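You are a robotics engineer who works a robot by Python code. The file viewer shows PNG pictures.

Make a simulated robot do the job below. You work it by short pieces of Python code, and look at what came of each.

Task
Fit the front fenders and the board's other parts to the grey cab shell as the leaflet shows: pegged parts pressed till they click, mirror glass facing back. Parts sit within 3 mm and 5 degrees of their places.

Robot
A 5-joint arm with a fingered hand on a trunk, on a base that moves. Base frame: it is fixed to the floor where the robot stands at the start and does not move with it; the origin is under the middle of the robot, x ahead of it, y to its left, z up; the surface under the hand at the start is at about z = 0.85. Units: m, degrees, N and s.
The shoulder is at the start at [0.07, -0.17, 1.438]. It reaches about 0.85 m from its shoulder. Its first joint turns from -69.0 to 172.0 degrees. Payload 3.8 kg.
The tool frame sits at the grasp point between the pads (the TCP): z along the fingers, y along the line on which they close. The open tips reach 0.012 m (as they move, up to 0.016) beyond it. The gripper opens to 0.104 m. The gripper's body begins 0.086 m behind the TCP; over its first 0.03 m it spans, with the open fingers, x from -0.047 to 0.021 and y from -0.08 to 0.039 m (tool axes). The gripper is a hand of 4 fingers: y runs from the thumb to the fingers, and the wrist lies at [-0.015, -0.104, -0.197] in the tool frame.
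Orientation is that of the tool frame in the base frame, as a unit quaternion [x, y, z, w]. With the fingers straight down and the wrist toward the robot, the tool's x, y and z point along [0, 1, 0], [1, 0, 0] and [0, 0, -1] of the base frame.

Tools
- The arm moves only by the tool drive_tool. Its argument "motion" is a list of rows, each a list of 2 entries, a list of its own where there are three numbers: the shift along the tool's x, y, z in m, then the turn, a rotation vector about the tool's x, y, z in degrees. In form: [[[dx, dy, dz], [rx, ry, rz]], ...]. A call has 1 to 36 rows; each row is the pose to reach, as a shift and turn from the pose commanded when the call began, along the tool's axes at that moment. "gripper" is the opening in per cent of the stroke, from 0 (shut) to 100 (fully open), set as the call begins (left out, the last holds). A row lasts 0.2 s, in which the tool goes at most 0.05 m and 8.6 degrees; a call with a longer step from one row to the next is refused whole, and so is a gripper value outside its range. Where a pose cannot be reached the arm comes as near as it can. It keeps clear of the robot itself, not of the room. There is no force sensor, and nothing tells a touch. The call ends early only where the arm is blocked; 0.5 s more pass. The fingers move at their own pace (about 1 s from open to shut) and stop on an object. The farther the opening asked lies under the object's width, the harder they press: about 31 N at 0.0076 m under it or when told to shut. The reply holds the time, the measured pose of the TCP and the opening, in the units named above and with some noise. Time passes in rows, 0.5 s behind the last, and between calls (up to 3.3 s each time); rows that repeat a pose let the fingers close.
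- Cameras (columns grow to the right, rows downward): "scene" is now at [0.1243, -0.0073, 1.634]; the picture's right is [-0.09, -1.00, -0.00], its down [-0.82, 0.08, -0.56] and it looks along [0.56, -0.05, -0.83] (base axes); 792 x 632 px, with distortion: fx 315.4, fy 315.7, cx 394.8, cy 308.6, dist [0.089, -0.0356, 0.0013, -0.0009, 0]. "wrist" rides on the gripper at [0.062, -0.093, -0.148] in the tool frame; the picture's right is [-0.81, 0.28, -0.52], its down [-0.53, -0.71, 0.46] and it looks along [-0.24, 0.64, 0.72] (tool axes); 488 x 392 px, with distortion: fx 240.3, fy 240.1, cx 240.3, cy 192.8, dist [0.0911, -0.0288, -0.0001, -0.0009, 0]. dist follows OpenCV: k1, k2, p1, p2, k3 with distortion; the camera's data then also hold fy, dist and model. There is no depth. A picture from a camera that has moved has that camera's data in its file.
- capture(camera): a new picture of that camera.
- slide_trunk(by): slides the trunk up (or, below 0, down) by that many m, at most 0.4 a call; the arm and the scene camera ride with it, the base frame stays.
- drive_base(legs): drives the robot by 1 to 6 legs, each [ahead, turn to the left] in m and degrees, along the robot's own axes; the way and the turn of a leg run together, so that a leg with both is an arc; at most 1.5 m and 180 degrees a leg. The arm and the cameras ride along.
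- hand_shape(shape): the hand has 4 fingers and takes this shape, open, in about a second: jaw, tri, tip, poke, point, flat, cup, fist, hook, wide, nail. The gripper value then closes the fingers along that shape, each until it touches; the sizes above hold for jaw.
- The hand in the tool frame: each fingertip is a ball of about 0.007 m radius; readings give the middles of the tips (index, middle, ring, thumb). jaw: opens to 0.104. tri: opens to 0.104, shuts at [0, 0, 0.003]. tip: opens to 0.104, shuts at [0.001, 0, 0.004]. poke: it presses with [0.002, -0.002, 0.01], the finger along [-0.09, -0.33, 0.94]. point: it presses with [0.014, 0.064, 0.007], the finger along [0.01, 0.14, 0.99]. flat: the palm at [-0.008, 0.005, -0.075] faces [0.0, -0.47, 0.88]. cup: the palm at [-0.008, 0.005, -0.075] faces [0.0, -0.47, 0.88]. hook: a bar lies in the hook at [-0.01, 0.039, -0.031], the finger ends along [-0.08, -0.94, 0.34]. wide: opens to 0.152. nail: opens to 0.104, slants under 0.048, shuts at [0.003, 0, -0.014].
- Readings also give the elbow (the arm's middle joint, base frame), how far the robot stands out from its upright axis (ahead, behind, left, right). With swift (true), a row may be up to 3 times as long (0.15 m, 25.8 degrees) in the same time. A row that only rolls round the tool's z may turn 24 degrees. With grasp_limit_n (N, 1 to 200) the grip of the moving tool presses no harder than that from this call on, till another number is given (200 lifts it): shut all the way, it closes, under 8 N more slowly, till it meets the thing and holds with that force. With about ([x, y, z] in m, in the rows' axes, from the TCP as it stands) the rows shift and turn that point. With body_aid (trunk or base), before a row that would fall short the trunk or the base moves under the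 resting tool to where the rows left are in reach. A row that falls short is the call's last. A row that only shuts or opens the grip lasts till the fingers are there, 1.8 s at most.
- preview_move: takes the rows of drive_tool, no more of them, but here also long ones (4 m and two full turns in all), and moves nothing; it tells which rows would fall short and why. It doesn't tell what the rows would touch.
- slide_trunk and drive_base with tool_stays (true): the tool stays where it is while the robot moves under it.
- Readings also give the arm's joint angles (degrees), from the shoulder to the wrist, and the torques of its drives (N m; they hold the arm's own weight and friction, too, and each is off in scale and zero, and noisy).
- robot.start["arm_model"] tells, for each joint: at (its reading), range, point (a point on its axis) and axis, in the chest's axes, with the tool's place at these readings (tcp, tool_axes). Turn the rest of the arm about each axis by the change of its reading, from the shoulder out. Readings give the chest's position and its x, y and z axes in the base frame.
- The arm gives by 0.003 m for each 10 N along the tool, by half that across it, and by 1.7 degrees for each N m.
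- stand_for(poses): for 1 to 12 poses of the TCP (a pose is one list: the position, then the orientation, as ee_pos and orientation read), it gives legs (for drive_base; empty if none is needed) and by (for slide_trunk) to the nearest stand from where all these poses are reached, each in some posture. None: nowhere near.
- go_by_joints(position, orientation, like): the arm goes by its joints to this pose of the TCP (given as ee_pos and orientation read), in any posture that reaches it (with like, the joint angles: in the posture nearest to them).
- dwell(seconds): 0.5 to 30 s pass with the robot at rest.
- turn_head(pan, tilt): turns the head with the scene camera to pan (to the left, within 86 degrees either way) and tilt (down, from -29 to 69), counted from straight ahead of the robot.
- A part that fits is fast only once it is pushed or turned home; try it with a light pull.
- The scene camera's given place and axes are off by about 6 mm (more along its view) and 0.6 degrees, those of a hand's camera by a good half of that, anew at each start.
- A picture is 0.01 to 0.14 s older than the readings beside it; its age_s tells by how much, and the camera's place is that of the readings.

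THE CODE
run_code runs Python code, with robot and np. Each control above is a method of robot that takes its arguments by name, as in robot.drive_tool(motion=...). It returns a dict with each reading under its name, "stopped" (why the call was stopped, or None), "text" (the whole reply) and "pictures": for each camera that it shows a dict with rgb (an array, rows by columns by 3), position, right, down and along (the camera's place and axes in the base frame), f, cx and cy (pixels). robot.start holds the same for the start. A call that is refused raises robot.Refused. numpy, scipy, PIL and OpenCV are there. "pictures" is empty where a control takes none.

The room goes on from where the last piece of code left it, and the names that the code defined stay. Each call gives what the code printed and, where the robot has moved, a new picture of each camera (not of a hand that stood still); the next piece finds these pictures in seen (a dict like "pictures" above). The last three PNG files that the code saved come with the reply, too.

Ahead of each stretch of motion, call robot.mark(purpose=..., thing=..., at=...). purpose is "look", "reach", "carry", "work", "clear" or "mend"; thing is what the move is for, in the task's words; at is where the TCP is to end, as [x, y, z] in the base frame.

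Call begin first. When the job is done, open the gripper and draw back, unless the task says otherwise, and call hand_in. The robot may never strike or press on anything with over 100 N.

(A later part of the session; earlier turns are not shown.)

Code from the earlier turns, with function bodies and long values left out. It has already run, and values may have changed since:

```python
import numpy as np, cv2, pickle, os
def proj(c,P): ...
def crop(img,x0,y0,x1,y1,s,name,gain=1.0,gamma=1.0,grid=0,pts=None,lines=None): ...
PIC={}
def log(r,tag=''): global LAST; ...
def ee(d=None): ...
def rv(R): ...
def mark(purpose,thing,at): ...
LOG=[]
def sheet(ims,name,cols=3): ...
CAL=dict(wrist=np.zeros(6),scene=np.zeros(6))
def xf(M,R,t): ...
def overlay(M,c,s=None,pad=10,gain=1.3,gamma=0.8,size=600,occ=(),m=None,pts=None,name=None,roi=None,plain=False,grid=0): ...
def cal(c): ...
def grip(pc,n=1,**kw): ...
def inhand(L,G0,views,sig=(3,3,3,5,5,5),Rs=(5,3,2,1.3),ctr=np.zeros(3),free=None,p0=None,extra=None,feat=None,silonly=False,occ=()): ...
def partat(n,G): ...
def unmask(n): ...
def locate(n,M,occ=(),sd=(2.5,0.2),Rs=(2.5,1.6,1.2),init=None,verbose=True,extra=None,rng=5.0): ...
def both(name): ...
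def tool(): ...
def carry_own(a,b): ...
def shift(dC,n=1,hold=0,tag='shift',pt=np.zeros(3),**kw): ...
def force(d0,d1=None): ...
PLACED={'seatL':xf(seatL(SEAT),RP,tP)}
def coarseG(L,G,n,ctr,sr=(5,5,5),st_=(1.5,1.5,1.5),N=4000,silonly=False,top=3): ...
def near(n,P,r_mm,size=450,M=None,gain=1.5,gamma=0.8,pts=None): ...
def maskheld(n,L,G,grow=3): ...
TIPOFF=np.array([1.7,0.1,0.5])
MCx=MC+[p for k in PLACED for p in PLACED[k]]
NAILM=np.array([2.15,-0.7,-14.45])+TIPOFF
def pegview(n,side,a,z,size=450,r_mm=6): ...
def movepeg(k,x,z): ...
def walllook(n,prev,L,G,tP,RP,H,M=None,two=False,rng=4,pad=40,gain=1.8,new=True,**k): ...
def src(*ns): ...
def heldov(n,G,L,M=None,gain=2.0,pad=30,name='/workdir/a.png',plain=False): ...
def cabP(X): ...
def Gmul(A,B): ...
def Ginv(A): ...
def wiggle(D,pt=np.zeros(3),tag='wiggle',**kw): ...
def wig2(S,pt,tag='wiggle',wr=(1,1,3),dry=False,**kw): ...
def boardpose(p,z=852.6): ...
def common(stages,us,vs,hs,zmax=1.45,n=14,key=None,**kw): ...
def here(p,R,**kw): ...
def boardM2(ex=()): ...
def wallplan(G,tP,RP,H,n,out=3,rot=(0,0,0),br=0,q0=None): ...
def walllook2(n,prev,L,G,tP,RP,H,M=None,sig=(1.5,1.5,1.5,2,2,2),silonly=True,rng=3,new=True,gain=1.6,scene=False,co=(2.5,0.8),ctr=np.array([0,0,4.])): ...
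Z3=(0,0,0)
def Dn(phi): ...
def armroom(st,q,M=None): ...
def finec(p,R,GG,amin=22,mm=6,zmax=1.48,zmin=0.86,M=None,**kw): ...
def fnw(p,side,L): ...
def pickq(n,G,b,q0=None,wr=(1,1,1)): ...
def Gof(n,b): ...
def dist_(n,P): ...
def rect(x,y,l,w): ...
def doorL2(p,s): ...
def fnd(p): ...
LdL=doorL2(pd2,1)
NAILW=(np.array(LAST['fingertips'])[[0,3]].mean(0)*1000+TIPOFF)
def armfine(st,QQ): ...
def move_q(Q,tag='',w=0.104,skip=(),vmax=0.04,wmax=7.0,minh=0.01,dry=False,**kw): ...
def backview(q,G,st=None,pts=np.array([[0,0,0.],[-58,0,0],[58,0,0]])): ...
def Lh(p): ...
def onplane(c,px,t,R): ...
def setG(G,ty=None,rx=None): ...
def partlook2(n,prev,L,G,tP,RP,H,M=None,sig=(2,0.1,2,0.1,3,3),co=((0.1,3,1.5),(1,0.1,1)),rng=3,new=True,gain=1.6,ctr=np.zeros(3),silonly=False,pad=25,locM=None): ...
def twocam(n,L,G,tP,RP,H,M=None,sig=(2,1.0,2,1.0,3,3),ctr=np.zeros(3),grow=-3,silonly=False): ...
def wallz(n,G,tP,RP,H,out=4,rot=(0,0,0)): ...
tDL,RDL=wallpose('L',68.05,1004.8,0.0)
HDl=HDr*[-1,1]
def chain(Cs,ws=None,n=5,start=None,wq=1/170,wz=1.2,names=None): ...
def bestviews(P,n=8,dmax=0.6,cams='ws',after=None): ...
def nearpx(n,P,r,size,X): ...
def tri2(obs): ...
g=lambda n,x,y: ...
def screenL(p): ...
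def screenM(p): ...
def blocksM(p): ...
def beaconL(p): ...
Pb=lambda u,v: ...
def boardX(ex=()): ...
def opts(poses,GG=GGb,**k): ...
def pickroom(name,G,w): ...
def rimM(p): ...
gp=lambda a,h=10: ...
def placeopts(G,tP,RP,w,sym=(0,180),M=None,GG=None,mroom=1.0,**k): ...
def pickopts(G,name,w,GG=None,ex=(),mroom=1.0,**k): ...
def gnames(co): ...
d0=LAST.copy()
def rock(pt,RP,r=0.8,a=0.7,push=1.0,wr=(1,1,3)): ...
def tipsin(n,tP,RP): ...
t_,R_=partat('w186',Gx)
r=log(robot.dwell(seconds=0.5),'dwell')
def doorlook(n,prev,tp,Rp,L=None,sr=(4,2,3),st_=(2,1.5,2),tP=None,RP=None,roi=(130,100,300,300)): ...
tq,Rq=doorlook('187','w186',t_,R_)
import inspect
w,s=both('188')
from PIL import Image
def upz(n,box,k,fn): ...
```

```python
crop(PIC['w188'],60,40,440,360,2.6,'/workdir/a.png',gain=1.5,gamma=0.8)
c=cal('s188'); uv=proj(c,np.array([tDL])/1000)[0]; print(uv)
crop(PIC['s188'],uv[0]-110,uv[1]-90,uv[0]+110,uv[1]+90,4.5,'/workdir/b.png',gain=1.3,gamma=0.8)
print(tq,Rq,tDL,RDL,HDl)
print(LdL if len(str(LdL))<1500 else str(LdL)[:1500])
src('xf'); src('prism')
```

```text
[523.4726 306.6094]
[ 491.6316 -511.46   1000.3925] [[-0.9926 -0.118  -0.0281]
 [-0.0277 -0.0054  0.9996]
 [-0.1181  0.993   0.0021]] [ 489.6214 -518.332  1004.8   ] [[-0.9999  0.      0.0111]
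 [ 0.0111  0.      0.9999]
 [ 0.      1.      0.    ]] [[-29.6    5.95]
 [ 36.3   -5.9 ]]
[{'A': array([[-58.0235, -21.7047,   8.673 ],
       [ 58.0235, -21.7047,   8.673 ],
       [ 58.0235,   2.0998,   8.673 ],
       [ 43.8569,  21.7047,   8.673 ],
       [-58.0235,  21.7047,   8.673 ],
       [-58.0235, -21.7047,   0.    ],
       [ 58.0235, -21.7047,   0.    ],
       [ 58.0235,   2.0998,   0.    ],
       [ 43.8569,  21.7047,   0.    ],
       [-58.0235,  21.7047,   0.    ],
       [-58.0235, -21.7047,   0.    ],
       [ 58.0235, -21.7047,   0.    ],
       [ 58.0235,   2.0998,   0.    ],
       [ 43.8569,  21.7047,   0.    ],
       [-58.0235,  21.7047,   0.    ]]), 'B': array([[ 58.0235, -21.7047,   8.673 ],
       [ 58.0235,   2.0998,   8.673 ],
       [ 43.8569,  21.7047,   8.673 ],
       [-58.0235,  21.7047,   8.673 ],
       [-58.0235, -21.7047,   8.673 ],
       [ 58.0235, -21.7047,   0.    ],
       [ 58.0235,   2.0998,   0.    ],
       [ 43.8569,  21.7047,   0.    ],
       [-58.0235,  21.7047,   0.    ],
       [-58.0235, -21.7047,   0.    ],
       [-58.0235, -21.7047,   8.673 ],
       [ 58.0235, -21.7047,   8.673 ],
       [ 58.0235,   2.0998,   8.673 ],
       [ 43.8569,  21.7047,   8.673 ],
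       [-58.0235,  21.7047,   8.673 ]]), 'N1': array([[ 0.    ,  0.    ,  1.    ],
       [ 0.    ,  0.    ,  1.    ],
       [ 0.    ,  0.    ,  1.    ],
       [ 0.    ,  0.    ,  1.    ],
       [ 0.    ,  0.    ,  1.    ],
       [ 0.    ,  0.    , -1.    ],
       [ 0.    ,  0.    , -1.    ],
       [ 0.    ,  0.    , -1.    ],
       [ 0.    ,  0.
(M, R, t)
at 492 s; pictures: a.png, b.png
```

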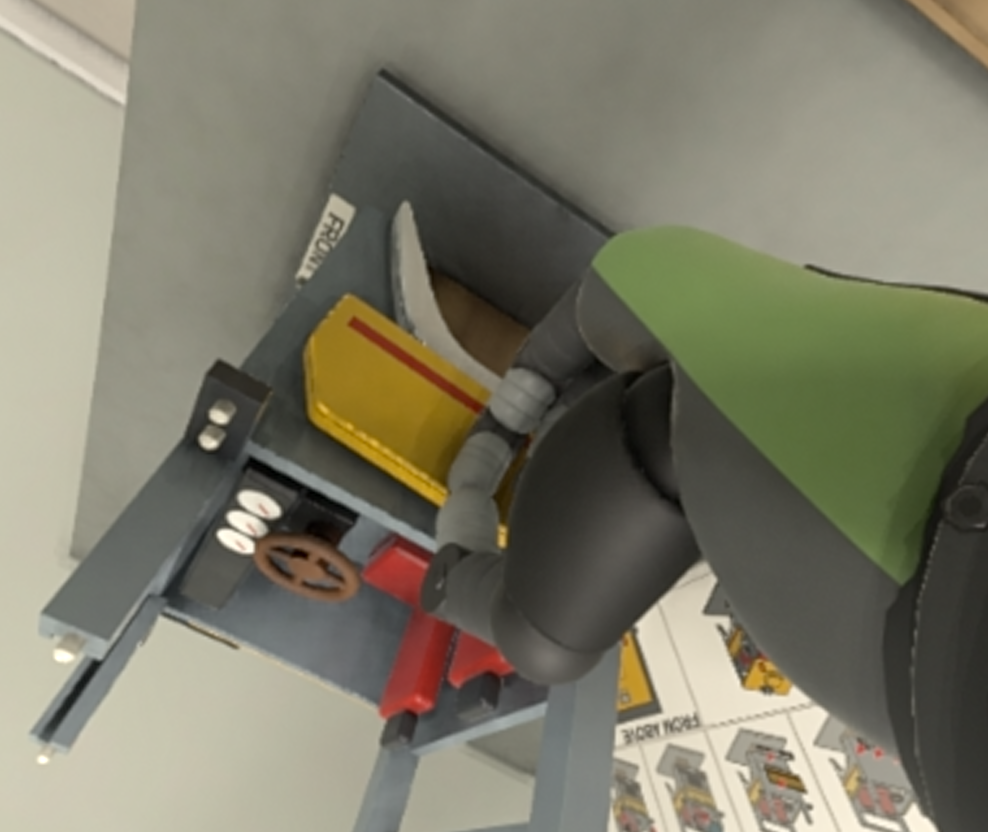

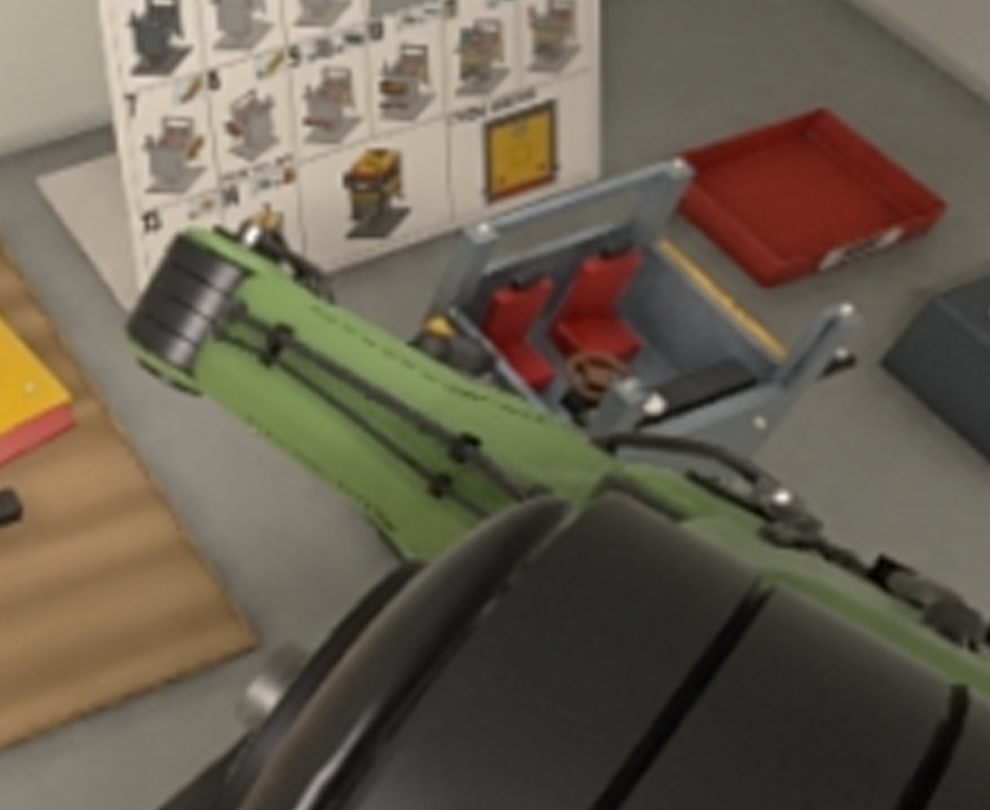

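```python
rows=[]
for d in LOG:
    try:
        if d['shape']=='nail':
            ft=np.array(d['fingertips'])*1000; rows.append([d['gripper_width']*1000,*ft[0],*ft[3]])
    except Exception as e: pass
rows=np.array(rows); print(len(rows))
bins=[0,1,5,10,15,20,25,30,35,38,41,43,45,47,50,60,110]
for a,b in zip(bins[:-1],bins[1:]):
    m=(rows[:,0]>=a)&(rows[:,0]<b)
    if m.sum(): print(a,b,m.sum(),rows[m].mean(0).round(1))
print(NAILM,NAILW)
print(tipsin('w188',tDL,RDL) if 'w188' in CAL else 'not cal')
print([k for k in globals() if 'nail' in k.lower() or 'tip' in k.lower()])
```

```text
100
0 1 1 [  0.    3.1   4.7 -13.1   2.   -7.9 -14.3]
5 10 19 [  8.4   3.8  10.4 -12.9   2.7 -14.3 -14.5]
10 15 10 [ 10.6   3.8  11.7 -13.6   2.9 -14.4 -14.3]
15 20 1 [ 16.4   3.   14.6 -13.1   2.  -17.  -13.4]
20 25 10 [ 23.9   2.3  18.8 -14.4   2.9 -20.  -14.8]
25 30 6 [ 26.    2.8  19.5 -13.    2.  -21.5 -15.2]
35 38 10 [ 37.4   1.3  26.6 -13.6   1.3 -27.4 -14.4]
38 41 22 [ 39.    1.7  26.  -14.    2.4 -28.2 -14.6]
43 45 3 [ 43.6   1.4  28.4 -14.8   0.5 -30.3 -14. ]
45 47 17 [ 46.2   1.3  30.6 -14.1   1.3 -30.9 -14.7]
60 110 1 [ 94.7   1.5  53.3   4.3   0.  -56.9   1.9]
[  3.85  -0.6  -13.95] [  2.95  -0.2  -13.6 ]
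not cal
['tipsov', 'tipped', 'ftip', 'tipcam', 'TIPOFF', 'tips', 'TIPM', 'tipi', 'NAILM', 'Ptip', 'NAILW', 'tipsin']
at 492 s; pictures: none, as the robot has not moved
```

```python
print([k for k in CAL][-8:])
print(tipsin('w187',tDL,RDL))
c=cal('w187'); 
im1=overlay(xf(LdL,Rq,tq),'w187',roi=(190,160,290,270),size=800,gain=1.8,gamma=0.7)
im2=crop(PIC['w188'],190,160,290,270,800/110,None,gain=1.8,gamma=0.7)
src('sheet'); src('tipsov'); print(TIPOFF); src('tipcam'); src('truetool')
sheet([im1,im2],'/workdir/a.png') if True else None
```

```text
['wrist', 'scene']
([-7.9, 16.8, 7.6], [[-3.9, 12.7, 20.7], [-5.2, 25.3, 21.2]], [-2.9, -3.9, 0.5])
(ims, name, cols=3)
?? sheet
[1.7 0.1 0.5]
?? tipcam
at 492 s; pictures: a.png
```

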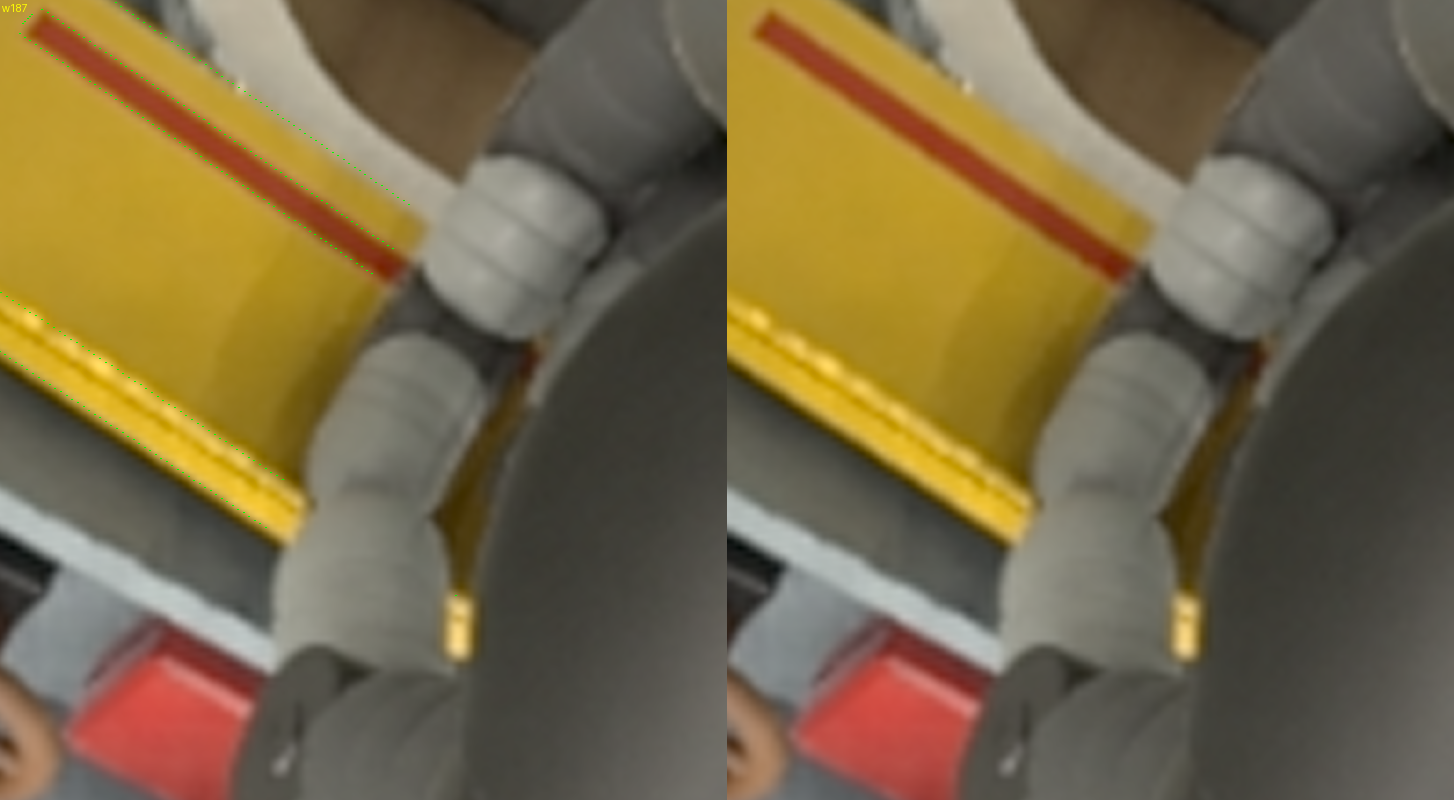

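```python
import dis
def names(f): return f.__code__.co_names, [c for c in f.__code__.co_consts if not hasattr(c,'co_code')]
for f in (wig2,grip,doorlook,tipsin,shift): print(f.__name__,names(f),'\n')
src('tool'); src('move_q'); src('qnow')
print(tool(), ee())
```

```text
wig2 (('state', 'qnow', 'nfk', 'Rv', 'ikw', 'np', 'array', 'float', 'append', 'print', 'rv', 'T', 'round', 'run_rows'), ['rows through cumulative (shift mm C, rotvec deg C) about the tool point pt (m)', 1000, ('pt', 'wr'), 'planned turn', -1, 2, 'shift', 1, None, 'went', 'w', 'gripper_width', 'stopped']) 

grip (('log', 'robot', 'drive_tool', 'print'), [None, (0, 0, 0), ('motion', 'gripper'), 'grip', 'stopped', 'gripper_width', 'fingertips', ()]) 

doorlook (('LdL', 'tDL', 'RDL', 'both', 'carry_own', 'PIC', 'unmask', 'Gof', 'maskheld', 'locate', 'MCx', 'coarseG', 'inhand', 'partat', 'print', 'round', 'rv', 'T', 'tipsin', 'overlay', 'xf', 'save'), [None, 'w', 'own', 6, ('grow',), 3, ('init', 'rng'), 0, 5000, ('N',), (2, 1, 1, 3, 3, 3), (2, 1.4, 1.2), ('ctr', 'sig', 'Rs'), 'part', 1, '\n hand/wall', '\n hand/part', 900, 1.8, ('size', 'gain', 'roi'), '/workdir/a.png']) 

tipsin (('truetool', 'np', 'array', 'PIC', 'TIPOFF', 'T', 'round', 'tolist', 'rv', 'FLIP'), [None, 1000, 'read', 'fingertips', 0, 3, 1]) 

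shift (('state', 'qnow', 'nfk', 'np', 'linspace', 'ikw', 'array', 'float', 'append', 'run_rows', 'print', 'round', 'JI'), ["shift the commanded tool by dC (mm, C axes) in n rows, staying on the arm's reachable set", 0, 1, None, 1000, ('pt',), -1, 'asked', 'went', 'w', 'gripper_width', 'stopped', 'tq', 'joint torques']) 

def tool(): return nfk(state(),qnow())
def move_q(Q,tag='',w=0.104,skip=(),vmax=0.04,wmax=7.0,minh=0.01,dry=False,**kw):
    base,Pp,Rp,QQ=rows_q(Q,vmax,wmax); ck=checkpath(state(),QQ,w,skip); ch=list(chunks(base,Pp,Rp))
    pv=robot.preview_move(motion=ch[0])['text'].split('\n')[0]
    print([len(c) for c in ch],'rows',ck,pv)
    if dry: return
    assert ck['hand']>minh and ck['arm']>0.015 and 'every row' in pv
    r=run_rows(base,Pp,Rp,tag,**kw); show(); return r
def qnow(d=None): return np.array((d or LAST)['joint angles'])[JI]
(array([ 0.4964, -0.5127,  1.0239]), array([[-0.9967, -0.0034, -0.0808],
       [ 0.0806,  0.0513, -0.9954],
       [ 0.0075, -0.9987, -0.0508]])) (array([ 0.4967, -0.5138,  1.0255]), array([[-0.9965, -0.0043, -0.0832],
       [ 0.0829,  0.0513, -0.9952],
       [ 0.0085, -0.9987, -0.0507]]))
at 492 s; pictures: none, as the robot has not moved
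```

```python
def wv(dx,dy,do,R=None): return (RDL if R is None else R)@np.array([dx,dy,do],float)
Pn=np.array([0.003,0.0,-0.005])
mark('mend','left door',(tDL+wv(-4,-6,12))/1000)
d_free=LAST
r=wig2([(wv(0,0,0.7),Z3)],Pn,tag='ease out')
assert not r['stopped']
r=grip(13.5,1,grasp_limit_n=200)
res=doorlook('189','w187',tq,Rq)
print(res)
```

```text
planned turn [ 0.03 -0.    0.  ] shift [0.  0.7 0. ]
ease out went [-1.   1.2  0.6] [-0.07 -0.    0.01] w 0.0 None
grip None 0.014 [[0.0022, 0.0154, -0.0141], [-0.0094, -0.003, -0.0468], [-0.0249, -0.007, -0.0563], [0.0022, -0.0148, -0.0148]]
w189 n 1858 mad 0.30 true-cam [ 1.7  2.6 -2.4] [0.   0.06 0.07] true-ee [ 0.5  2.5 -3.1] true-fk [ 1.7  2.6 -2.4]
tx=-0.44(0.08) ty=0.33(0.42) tz=0.28(0.50) rx=-0.86(0.25) ry=-0.14(0.42) rz=-0.34(0.33)
   w189:n384/0.21
part [-1.8 -5.2  7.2] [ 2.1  2.2 -7. ] 
 hand/wall ([-7.0, 16.8, 8.7], [[-3.9, 2.1, 23.3], [-4.2, 32.3, 22.5]], [-2.9, -3.9, 0.5]) 
 hand/part ([-7.9, 21.2, 0.5], [[-3.6, 7.5, 15.8], [-7.5, 37.4, 13.8]], [-4.8, -6.3, 7.5])
(array([ 491.5017, -511.1949,  999.6457]), array([[-0.9921, -0.1225, -0.0253],
       [-0.0299,  0.036 ,  0.9989],
       [-0.1215,  0.9918, -0.0393]]))
at 494 s; pictures: scene, wrist, a.png
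```

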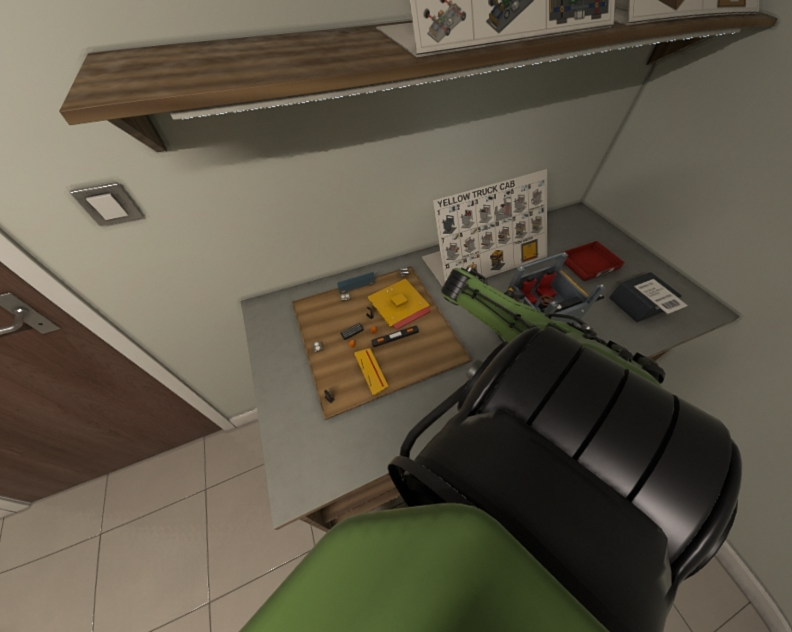

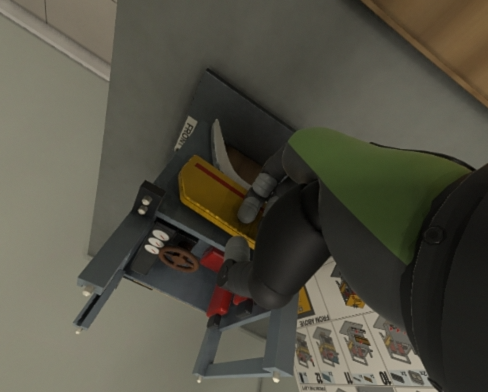

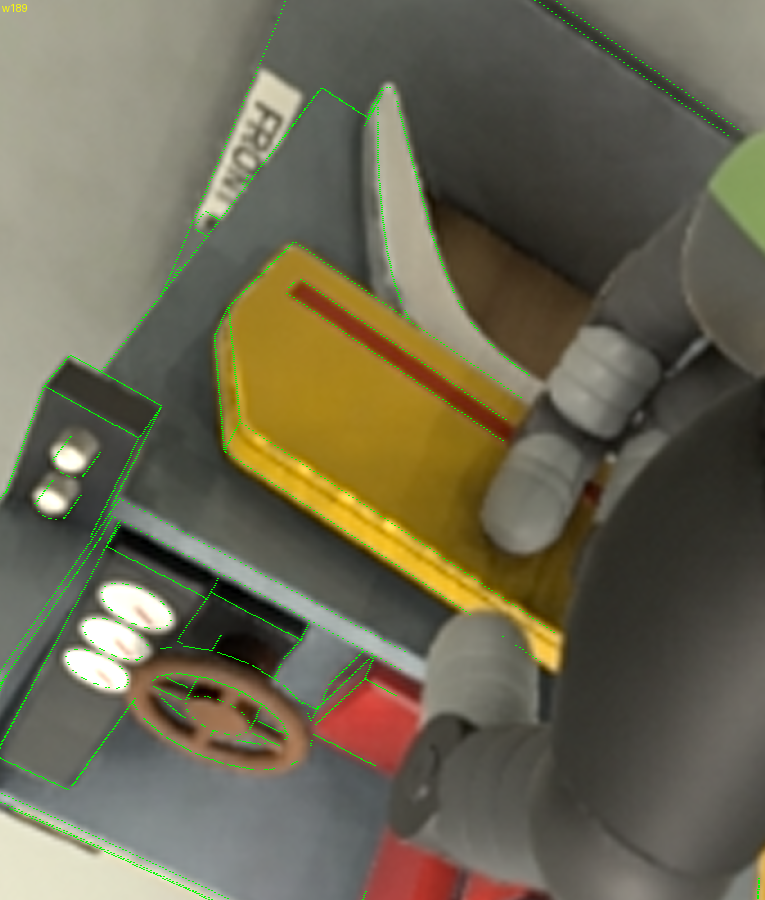

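```python
tq,Rq=res
Pi=np.array([0.003,0.018,-0.007])
r=wig2([(wv(0,-4,-0.5),Z3),(wv(0,-8,-0.9),Z3)],Pi,tag='slide down',gripper=21)
assert not r['stopped']
res=doorlook('190','w189',tq,Rq); print(force(d_free))
```

```text
planned turn [ 0.7  -0.06  0.05] shift [-0.  -0.9 -8. ]
slide down went [ 1.  -0.9 -7.6] [ 0.7  -0.29  0.04] w 0.0212 None
w190 n 1883 mad 0.32 true-cam [ 1.4  2.3 -2.4] [-0.    0.11 -0.  ] true-ee [ 1.   2.7 -2.9] true-fk [ 1.4  2.3 -2.4]
tx=-0.18(0.07) ty=-0.16(0.37) tz=-0.11(0.47) rx=-0.89(0.26) ry=0.18(0.36) rz=-0.07(0.27)
   w190:n385/0.18
part [-1.8 -4.6  6.9] [ 0.   2.4 -6.9] 
 hand/wall ([-7.6, 9.1, 7.4], [[-4.9, -7.8, 21.0], [-4.8, 28.9, 21.0]], [-3.5, -4.0, 0.3]) 
 hand/part ([-7.4, 12.9, 0.2], [[-3.3, -3.6, 14.0], [-7.6, 32.9, 13.8]], [-3.3, -6.6, 7.2])
[ 0.2 -0.9 -1.3]
at 495 s; pictures: scene, wrist, a.png
```

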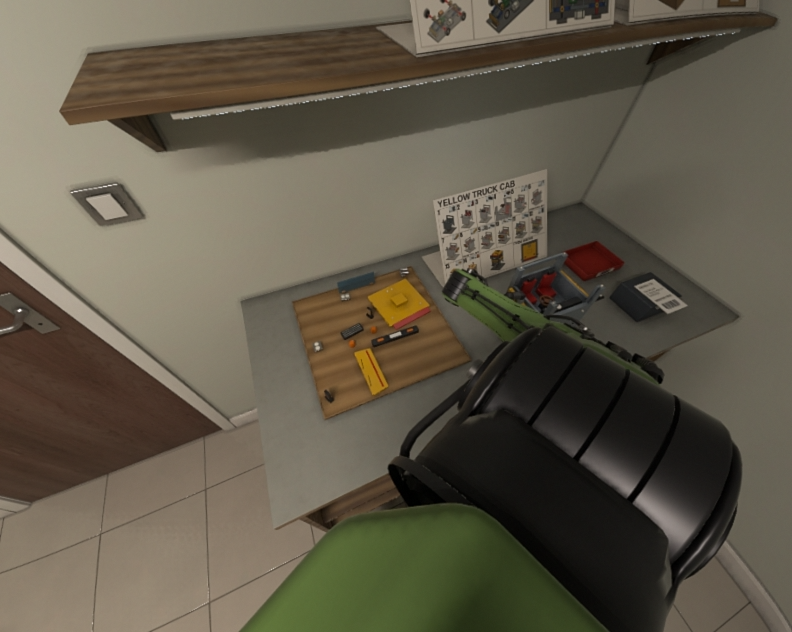

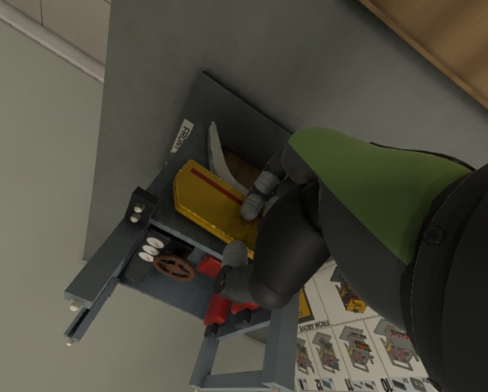

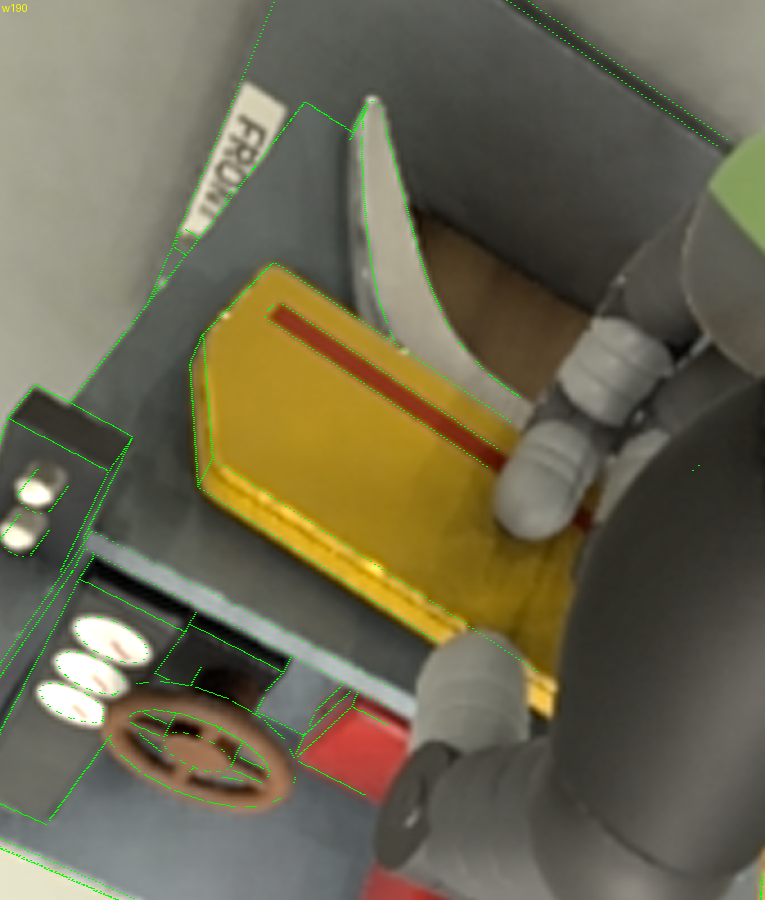

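```python
tq,Rq=res; d_free=LAST
r=wig2([(wv(0,-3,0.25),Z3),(wv(0,-6,0.5),Z3)],Pi,tag='slide down')
assert not r['stopped']
res=doorlook('191','w190',tq,Rq); print(force(d_free))
```

```text
planned turn [ 0.58 -0.05  0.04] shift [ 0.   0.5 -6. ]
slide down went [-1.2  0.7 -6.3] [ 0.55 -0.02 -0.09] w 0.0212 None
w191 n 1838 mad 0.32 true-cam [ 2.   2.9 -2.4] [ 0.06  0.11 -0.01] true-ee [ 0.4  3.8 -1.8] true-fk [ 2.   2.9 -2.4]
tx=-0.31(0.07) ty=-0.11(0.38) tz=-0.13(0.49) rx=-0.25(0.27) ry=2.18(0.51) rz=-1.54(0.37)
   w191:n360/0.16
part [-1.9 -4.5  8.1] [ 2.2 -1.3 -6.6] 
 hand/wall ([-7.0, 2.8, 8.5], [[-4.4, -14.0, 22.4], [-4.2, 22.8, 21.9]], [-4.1, -4.0, 0.3]) 
 hand/part ([-5.9, 6.7, 0.3], [[-1.0, -9.2, 14.7], [-5.1, 27.3, 12.9]], [-6.0, -2.9, 7.0])
[-0.3  0.8  0.5]
at 496 s; pictures: scene, wrist, a.png
```

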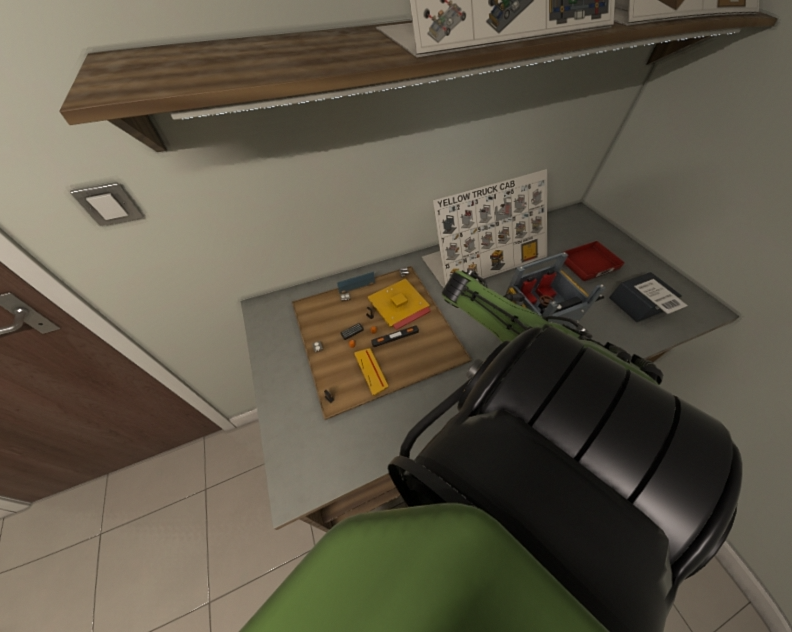

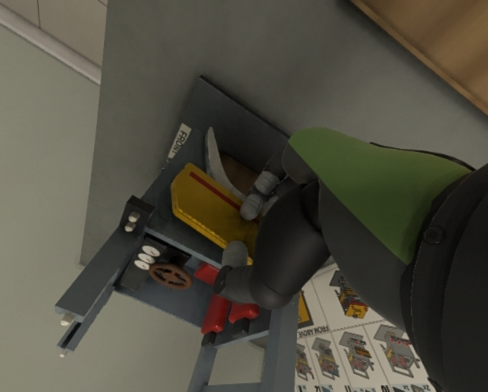

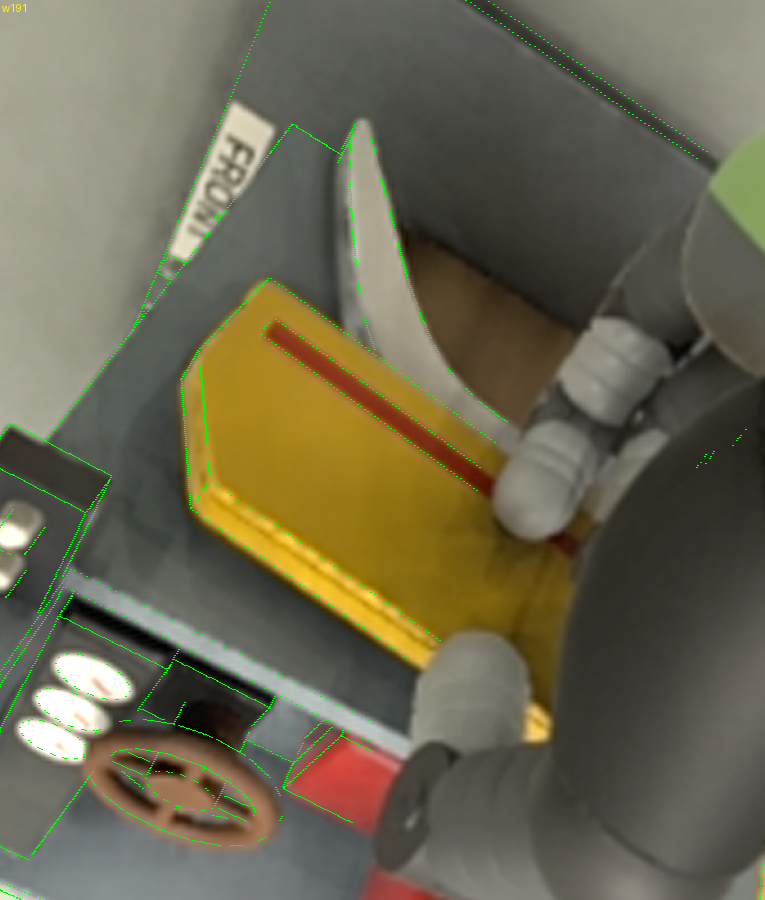

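```python
tq,Rq=res
print(PLACED.keys())
Lf,(tf,Rf)=PLACED['fenderL'] if 'fenderL' in PLACED and isinstance(PLACED['fenderL'],tuple) else (None,(None,None))
print(type(PLACED[list(PLACED)[-1]]))
for k in PLACED:
    if 'end' in k.lower() or 'fen' in k.lower(): print(k)
Mf=PLACED[[k for k in PLACED if k.lower().startswith('fen') and k.endswith('L')][0]]
if isinstance(Mf,tuple): Mf=xf(Mf[0],Mf[1][1],Mf[1][0])
for p in Mf:
    n=len(p['poly']); P=(p['A'][:n]-tDL)@RDL
    print(P[P[:,1]>-45].round(1).tolist())
Pd=(np.array([[-58,-21.7,0],[-10,-21.7,0],[0,-21.7,0],[10,-21.7,0],[58,-21.7,0]])@Rq.T+tq-tDL)@RDL; print(Pd.round(1))
```

```text
dict_keys(['seatL', 'seatR', 'dash', 'wheel', 'fenderR', 'fenderL', 'doorR'])
<class 'list'>
fenderR
fenderL
[[34.0, -44.7, 8.2], [30.1, -39.4, 8.2], [26.5, -35.8, 8.2], [22.4, -33.3, 8.2], [17.7, -31.6, 8.2], [10.3, -29.9, 8.2], [1.5, -28.9, 8.2], [-5.8, -28.4, 8.2], [-14.7, -27.7, 8.2], [-21.8, -27.0, 8.2], [-30.5, -26.8, 8.2], [-36.3, -27.4, 8.2], [-40.5, -28.1, 8.2], [-44.2, -30.2, 8.2], [-47.9, -33.3, 8.2], [-52.1, -38.0, 8.2], [-55.0, -42.9, 8.2], [-36.6, -44.9, 8.2], [-33.6, -42.9, 8.2], [-30.2, -41.7, 8.2], [-25.5, -41.3, 8.2], [-16.0, -41.1, 8.2], [-6.4, -41.3, 8.2], [2.4, -41.6, 8.2], [8.0, -42.6, 8.2], [12.4, -44.3, 8.2]]
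[[-62.  -19.3   6. ]
 [-14.4 -24.9   7. ]
 [ -4.4 -26.    7.2]
 [  5.5 -27.2   7.4]
 [ 53.2 -32.7   8.4]]
at 496 s; pictures: none, as the robot has not moved
```

```python
d_free=LAST
Pt_=np.array([0.003,-0.015,-0.007])
r=wig2([(wv(0,-3.5,0),Z3),(wv(0,-7,0),Z3)],Pt_,tag='clamp')
assert not r['stopped']
res=doorlook('192','w191',tq,Rq); print(force(d_free), LAST['fingertips'])
```

```text
planned turn [ 0.66 -0.06  0.04] shift [-0. -0. -7.]
clamp went [ 0.9  1.  -3.6] [ 0.61 -0.09  0.05] w 0.0228 None
w192 n 1823 mad 0.33 true-cam [ 1.8  2.9 -2.3] [-0.09  0.05 -0.  ] true-ee [ 1.6  3.  -2. ] true-fk [ 1.8  2.9 -2.3]
tx=-0.07(0.06) ty=0.45(0.34) tz=0.33(0.47) rx=-0.87(0.25) ry=0.20(0.35) rz=-0.51(0.25)
   w192:n363/0.14
part [-2.1 -4.1  8.2] [ 2.1 -2.  -5. ] 
 hand/wall ([-7.7, -0.8, 9.6], [[-5.0, -17.5, 23.6], [-3.6, 21.4, 20.8]], [-4.6, -4.0, 0.2]) 
 hand/part ([-5.8, 2.9, 1.5], [[-1.3, -13.0, 16.0], [-3.4, 25.7, 11.8]], [-6.5, -2.2, 5.4])
[ 0.9 -2.3 -7.1] [[0.0018, 0.0177, -0.0129], [-0.0094, -0.003, -0.0468], [-0.0249, -0.007, -0.0563], [0.0033, -0.0213, -0.0131]]
at 497 s; pictures: scene, wrist, a.png
```

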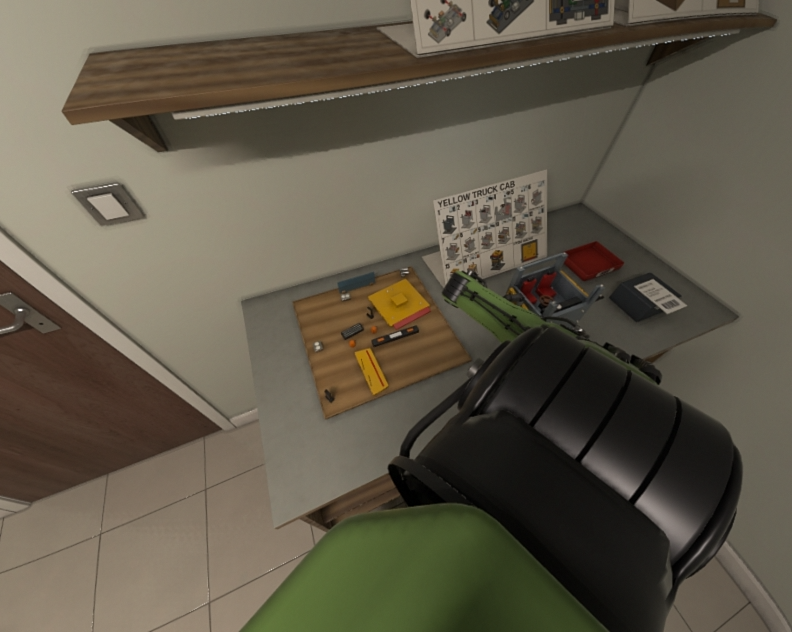

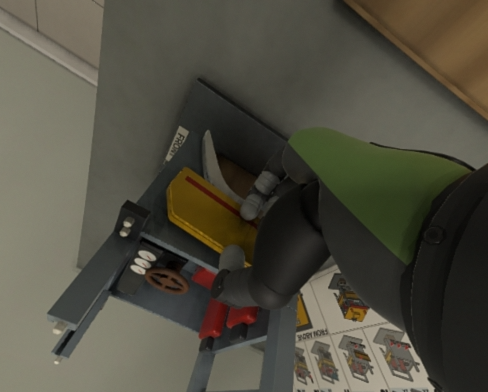

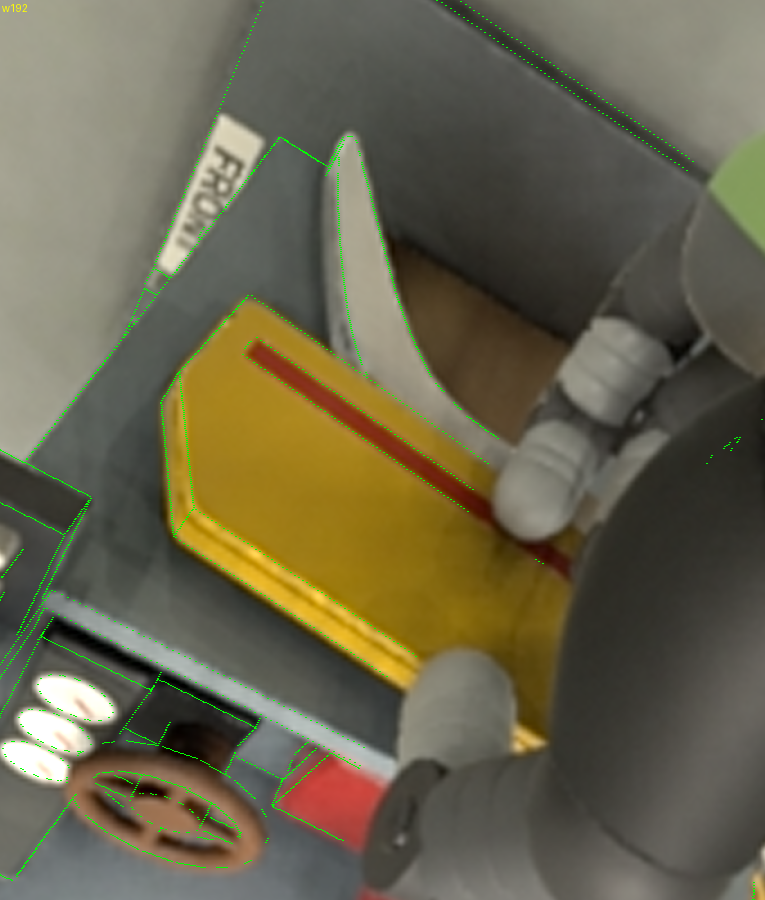

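```python
tq,Rq=res
for pc,dn,di in ((28,3.6,0.3),(35,3.6,0.3),(42,2.6,0.3)):
    r=wig2([(wv(0,-dn,-di),Z3)],Pt_,tag='open+down',gripper=pc)
    f=force(d_free); print(f)
    assert not r['stopped']
    if f[2]>-3 or f[2]<-14: break
res=doorlook('193','w192',tq,Rq); print(force(d_free), LAST['fingertips'])
```

```text
planned turn [ 0.33 -0.03  0.02] shift [-0.  -0.3 -3.6]
open+down went [ 0.3  1.4 -4.1] [ 0.25  0.08 -0.02] w 0.0295 None
[  1.6  -3.  -10.4]
planned turn [ 0.33 -0.03  0.02] shift [-0.  -0.3 -3.6]
open+down went [-0.3  0.3 -4.1] [ 0.38 -0.05 -0.08] w 0.0392 None
[  1.6  -2.9 -10.9]
planned turn [ 0.23 -0.02  0.02] shift [-0.  -0.3 -2.6]
open+down went [-0.4  0.2 -2.5] [ 0.22 -0.09 -0.07] w 0.0444 None
[ 2.2 -2.7 -9.8]
w193 n 1797 mad 0.31 true-cam [ 1.3  0.7 -0.1] [-0.06  0.03  0.04] true-ee [ 1.6  3.3 -3.9] true-fk [ 1.3  0.7 -0.1]
tx=-0.24(0.06) ty=0.25(0.25) tz=0.19(0.37) rx=-0.94(0.23) ry=-0.02(0.34) rz=-0.20(0.23)
   w193:n454/0.14
part [-2.3 -4.8  7.5] [ 2.1 -2.8 -4.1] 
 hand/wall ([-6.8, -9.4, 9.6], [[-5.0, -36.6, 25.5], [-5.3, 22.6, 21.2]], [-5.4, -4.1, 0.1]) 
 hand/part ([-4.0, -4.8, 2.4], [[0.4, -31.2, 19.1], [-4.3, 27.6, 12.9]], [-7.4, -1.5, 4.4])
[ 2.2 -2.7 -9.8] [[0.001, 0.0285, -0.0136], [-0.0094, -0.003, -0.0468], [-0.0249, -0.007, -0.0563], [0.0007, -0.0308, -0.015]]
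at 499 s; pictures: scene, wrist, a.png
```

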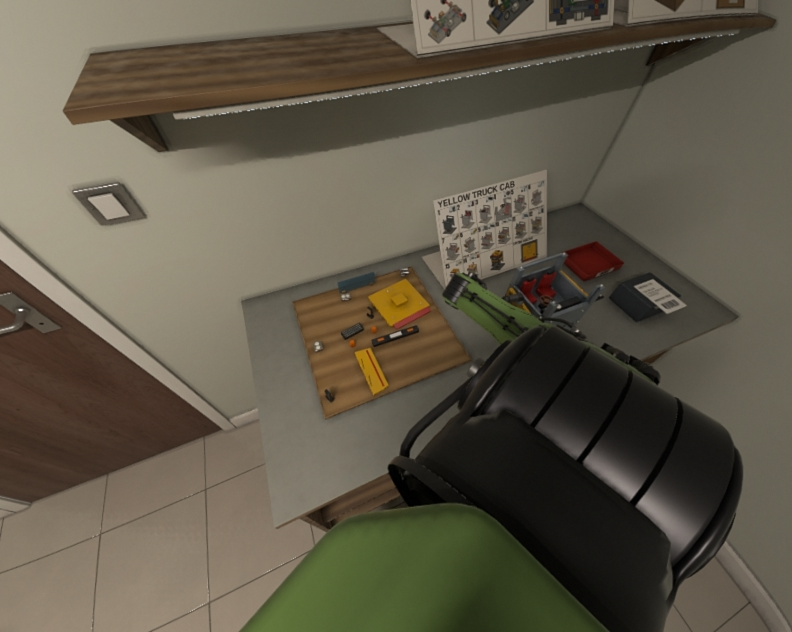

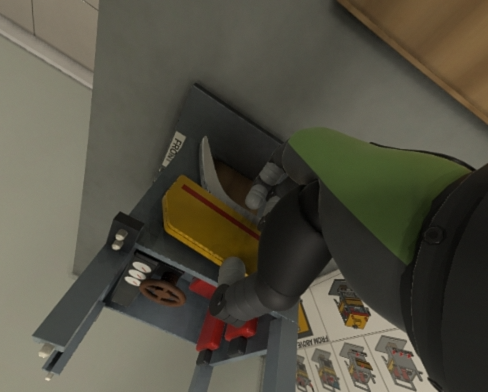

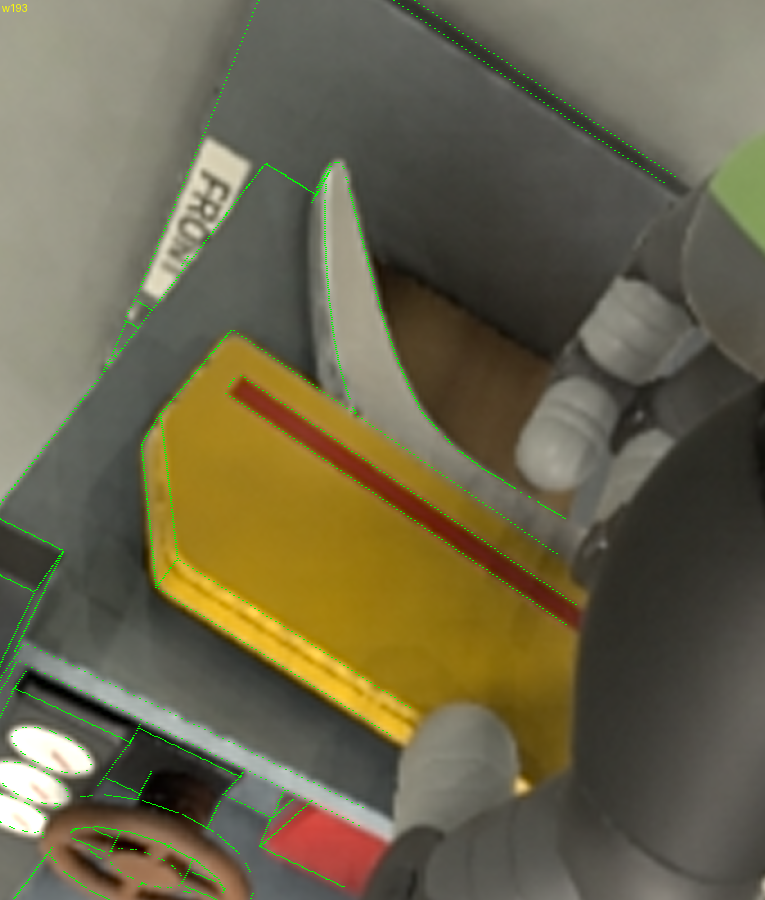

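```python
tq,Rq=res
Pt_=np.array([0.001,-0.026,-0.007])
r=wig2([(wv(0,2.0,-1.5),Z3),(wv(0,3.0,-4.5),Z3)],Pt_,tag='deeper')
assert not r['stopped']
res=doorlook('194','w193',tq,Rq); print(force(d_free), LAST['fingertips'])
```

```text
planned turn [-0.48  0.04 -0.04] shift [-0.  -4.5  3. ]
deeper went [-0.2 -3.1  1.8] [-0.42 -0.08  0.58] w 0.0445 None
w194 n 1847 mad 0.33 true-cam [ 1.   1.1 -0.4] [-0.04 -0.01  0.02] true-ee [ 0.8  3.1 -1.7] true-fk [ 1.   1.1 -0.4]
tx=-0.20(0.06) ty=-0.04(0.18) tz=-0.26(0.26) rx=-0.85(0.20) ry=-1.60(0.29) rz=0.75(0.19)
   w194:n458/0.16
part [-2.8 -4.6  6.5] [ 1.2 -0.3 -3.9] 
 hand/wall ([-6.4, -7.8, 6.7], [[-4.5, -35.2, 22.4], [-6.3, 23.2, 18.5]], [-5.0, -3.5, 0.0]) 
 hand/part ([-3.3, -3.5, 0.2], [[0.4, -30.3, 16.4], [-5.3, 27.7, 11.4]], [-6.1, -3.4, 4.0])
[ 2.1 -5.8 -7.3] [[0.001, 0.0285, -0.0136], [-0.0094, -0.003, -0.0468], [-0.0249, -0.007, -0.0563], [-0.0008, -0.03, -0.015]]
at 500 s; pictures: scene, wrist, a.png
```

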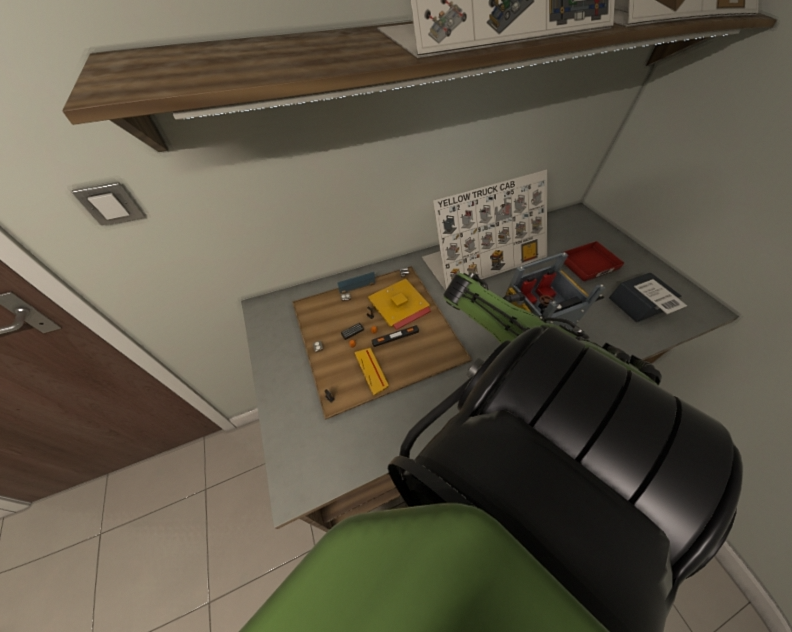

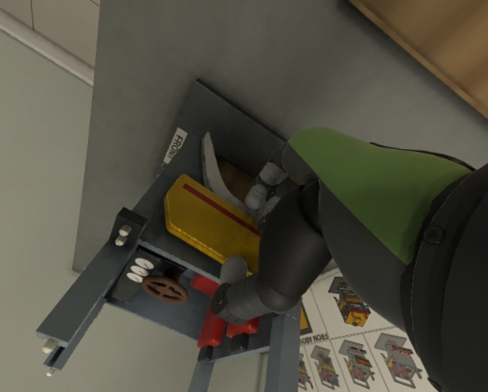

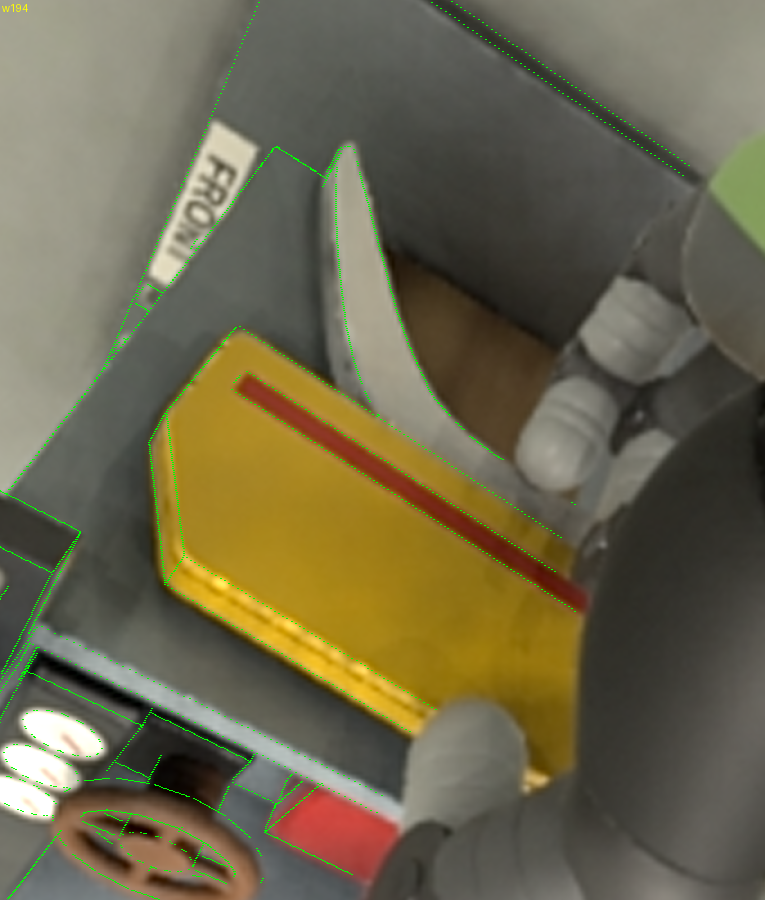

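```python
tq,Rq=res
r=wig2([(wv(0,0.8,-2),Z3),(wv(0,1.2,-4.0),Z3)],Pt_,tag='deeper')
assert not r['stopped']
res=doorlook('195','w194',tq,Rq); print(force(d_free), LAST['fingertips'])
```

```text
planned turn [-0.28  0.02 -0.02] shift [-0.  -4.   1.2]
deeper went [-0.5 -4.8  2. ] [-0.34  0.12  0.01] w 0.0444 None
w195 n 1884 mad 0.32 true-cam [ 1.9  2.6 -1.3] [-0.09  0.04  0.1 ] true-ee [ 1.4  3.5 -2.2] true-fk [ 1.9  2.6 -1.3]
tx=-0.30(0.07) ty=-0.76(0.14) tz=-1.42(0.17) rx=-0.63(0.22) ry=-1.77(0.37) rz=0.78(0.25)
   w195:n421/0.14
part [-2.6 -4.3  8.2] [-5.1  2.2 -5.2] 
 hand/wall ([-6.7, -6.7, 3.2], [[-4.8, -34.2, 18.8], [-5.0, 22.8, 16.4]], [-4.7, -3.4, 0.1]) 
 hand/part ([-3.7, -2.3, -5.3], [[0.2, -30.8, 7.8], [-5.3, 25.9, 10.4]], [0.6, -5.9, 5.1])
[ 1.1 -5.3 -4.8] [[0.001, 0.0285, -0.0136], [-0.0094, -0.003, -0.0468], [-0.0249, -0.007, -0.0563], [0.0009, -0.0285, -0.0159]]
at 500 s; pictures: scene, wrist, a.png
```

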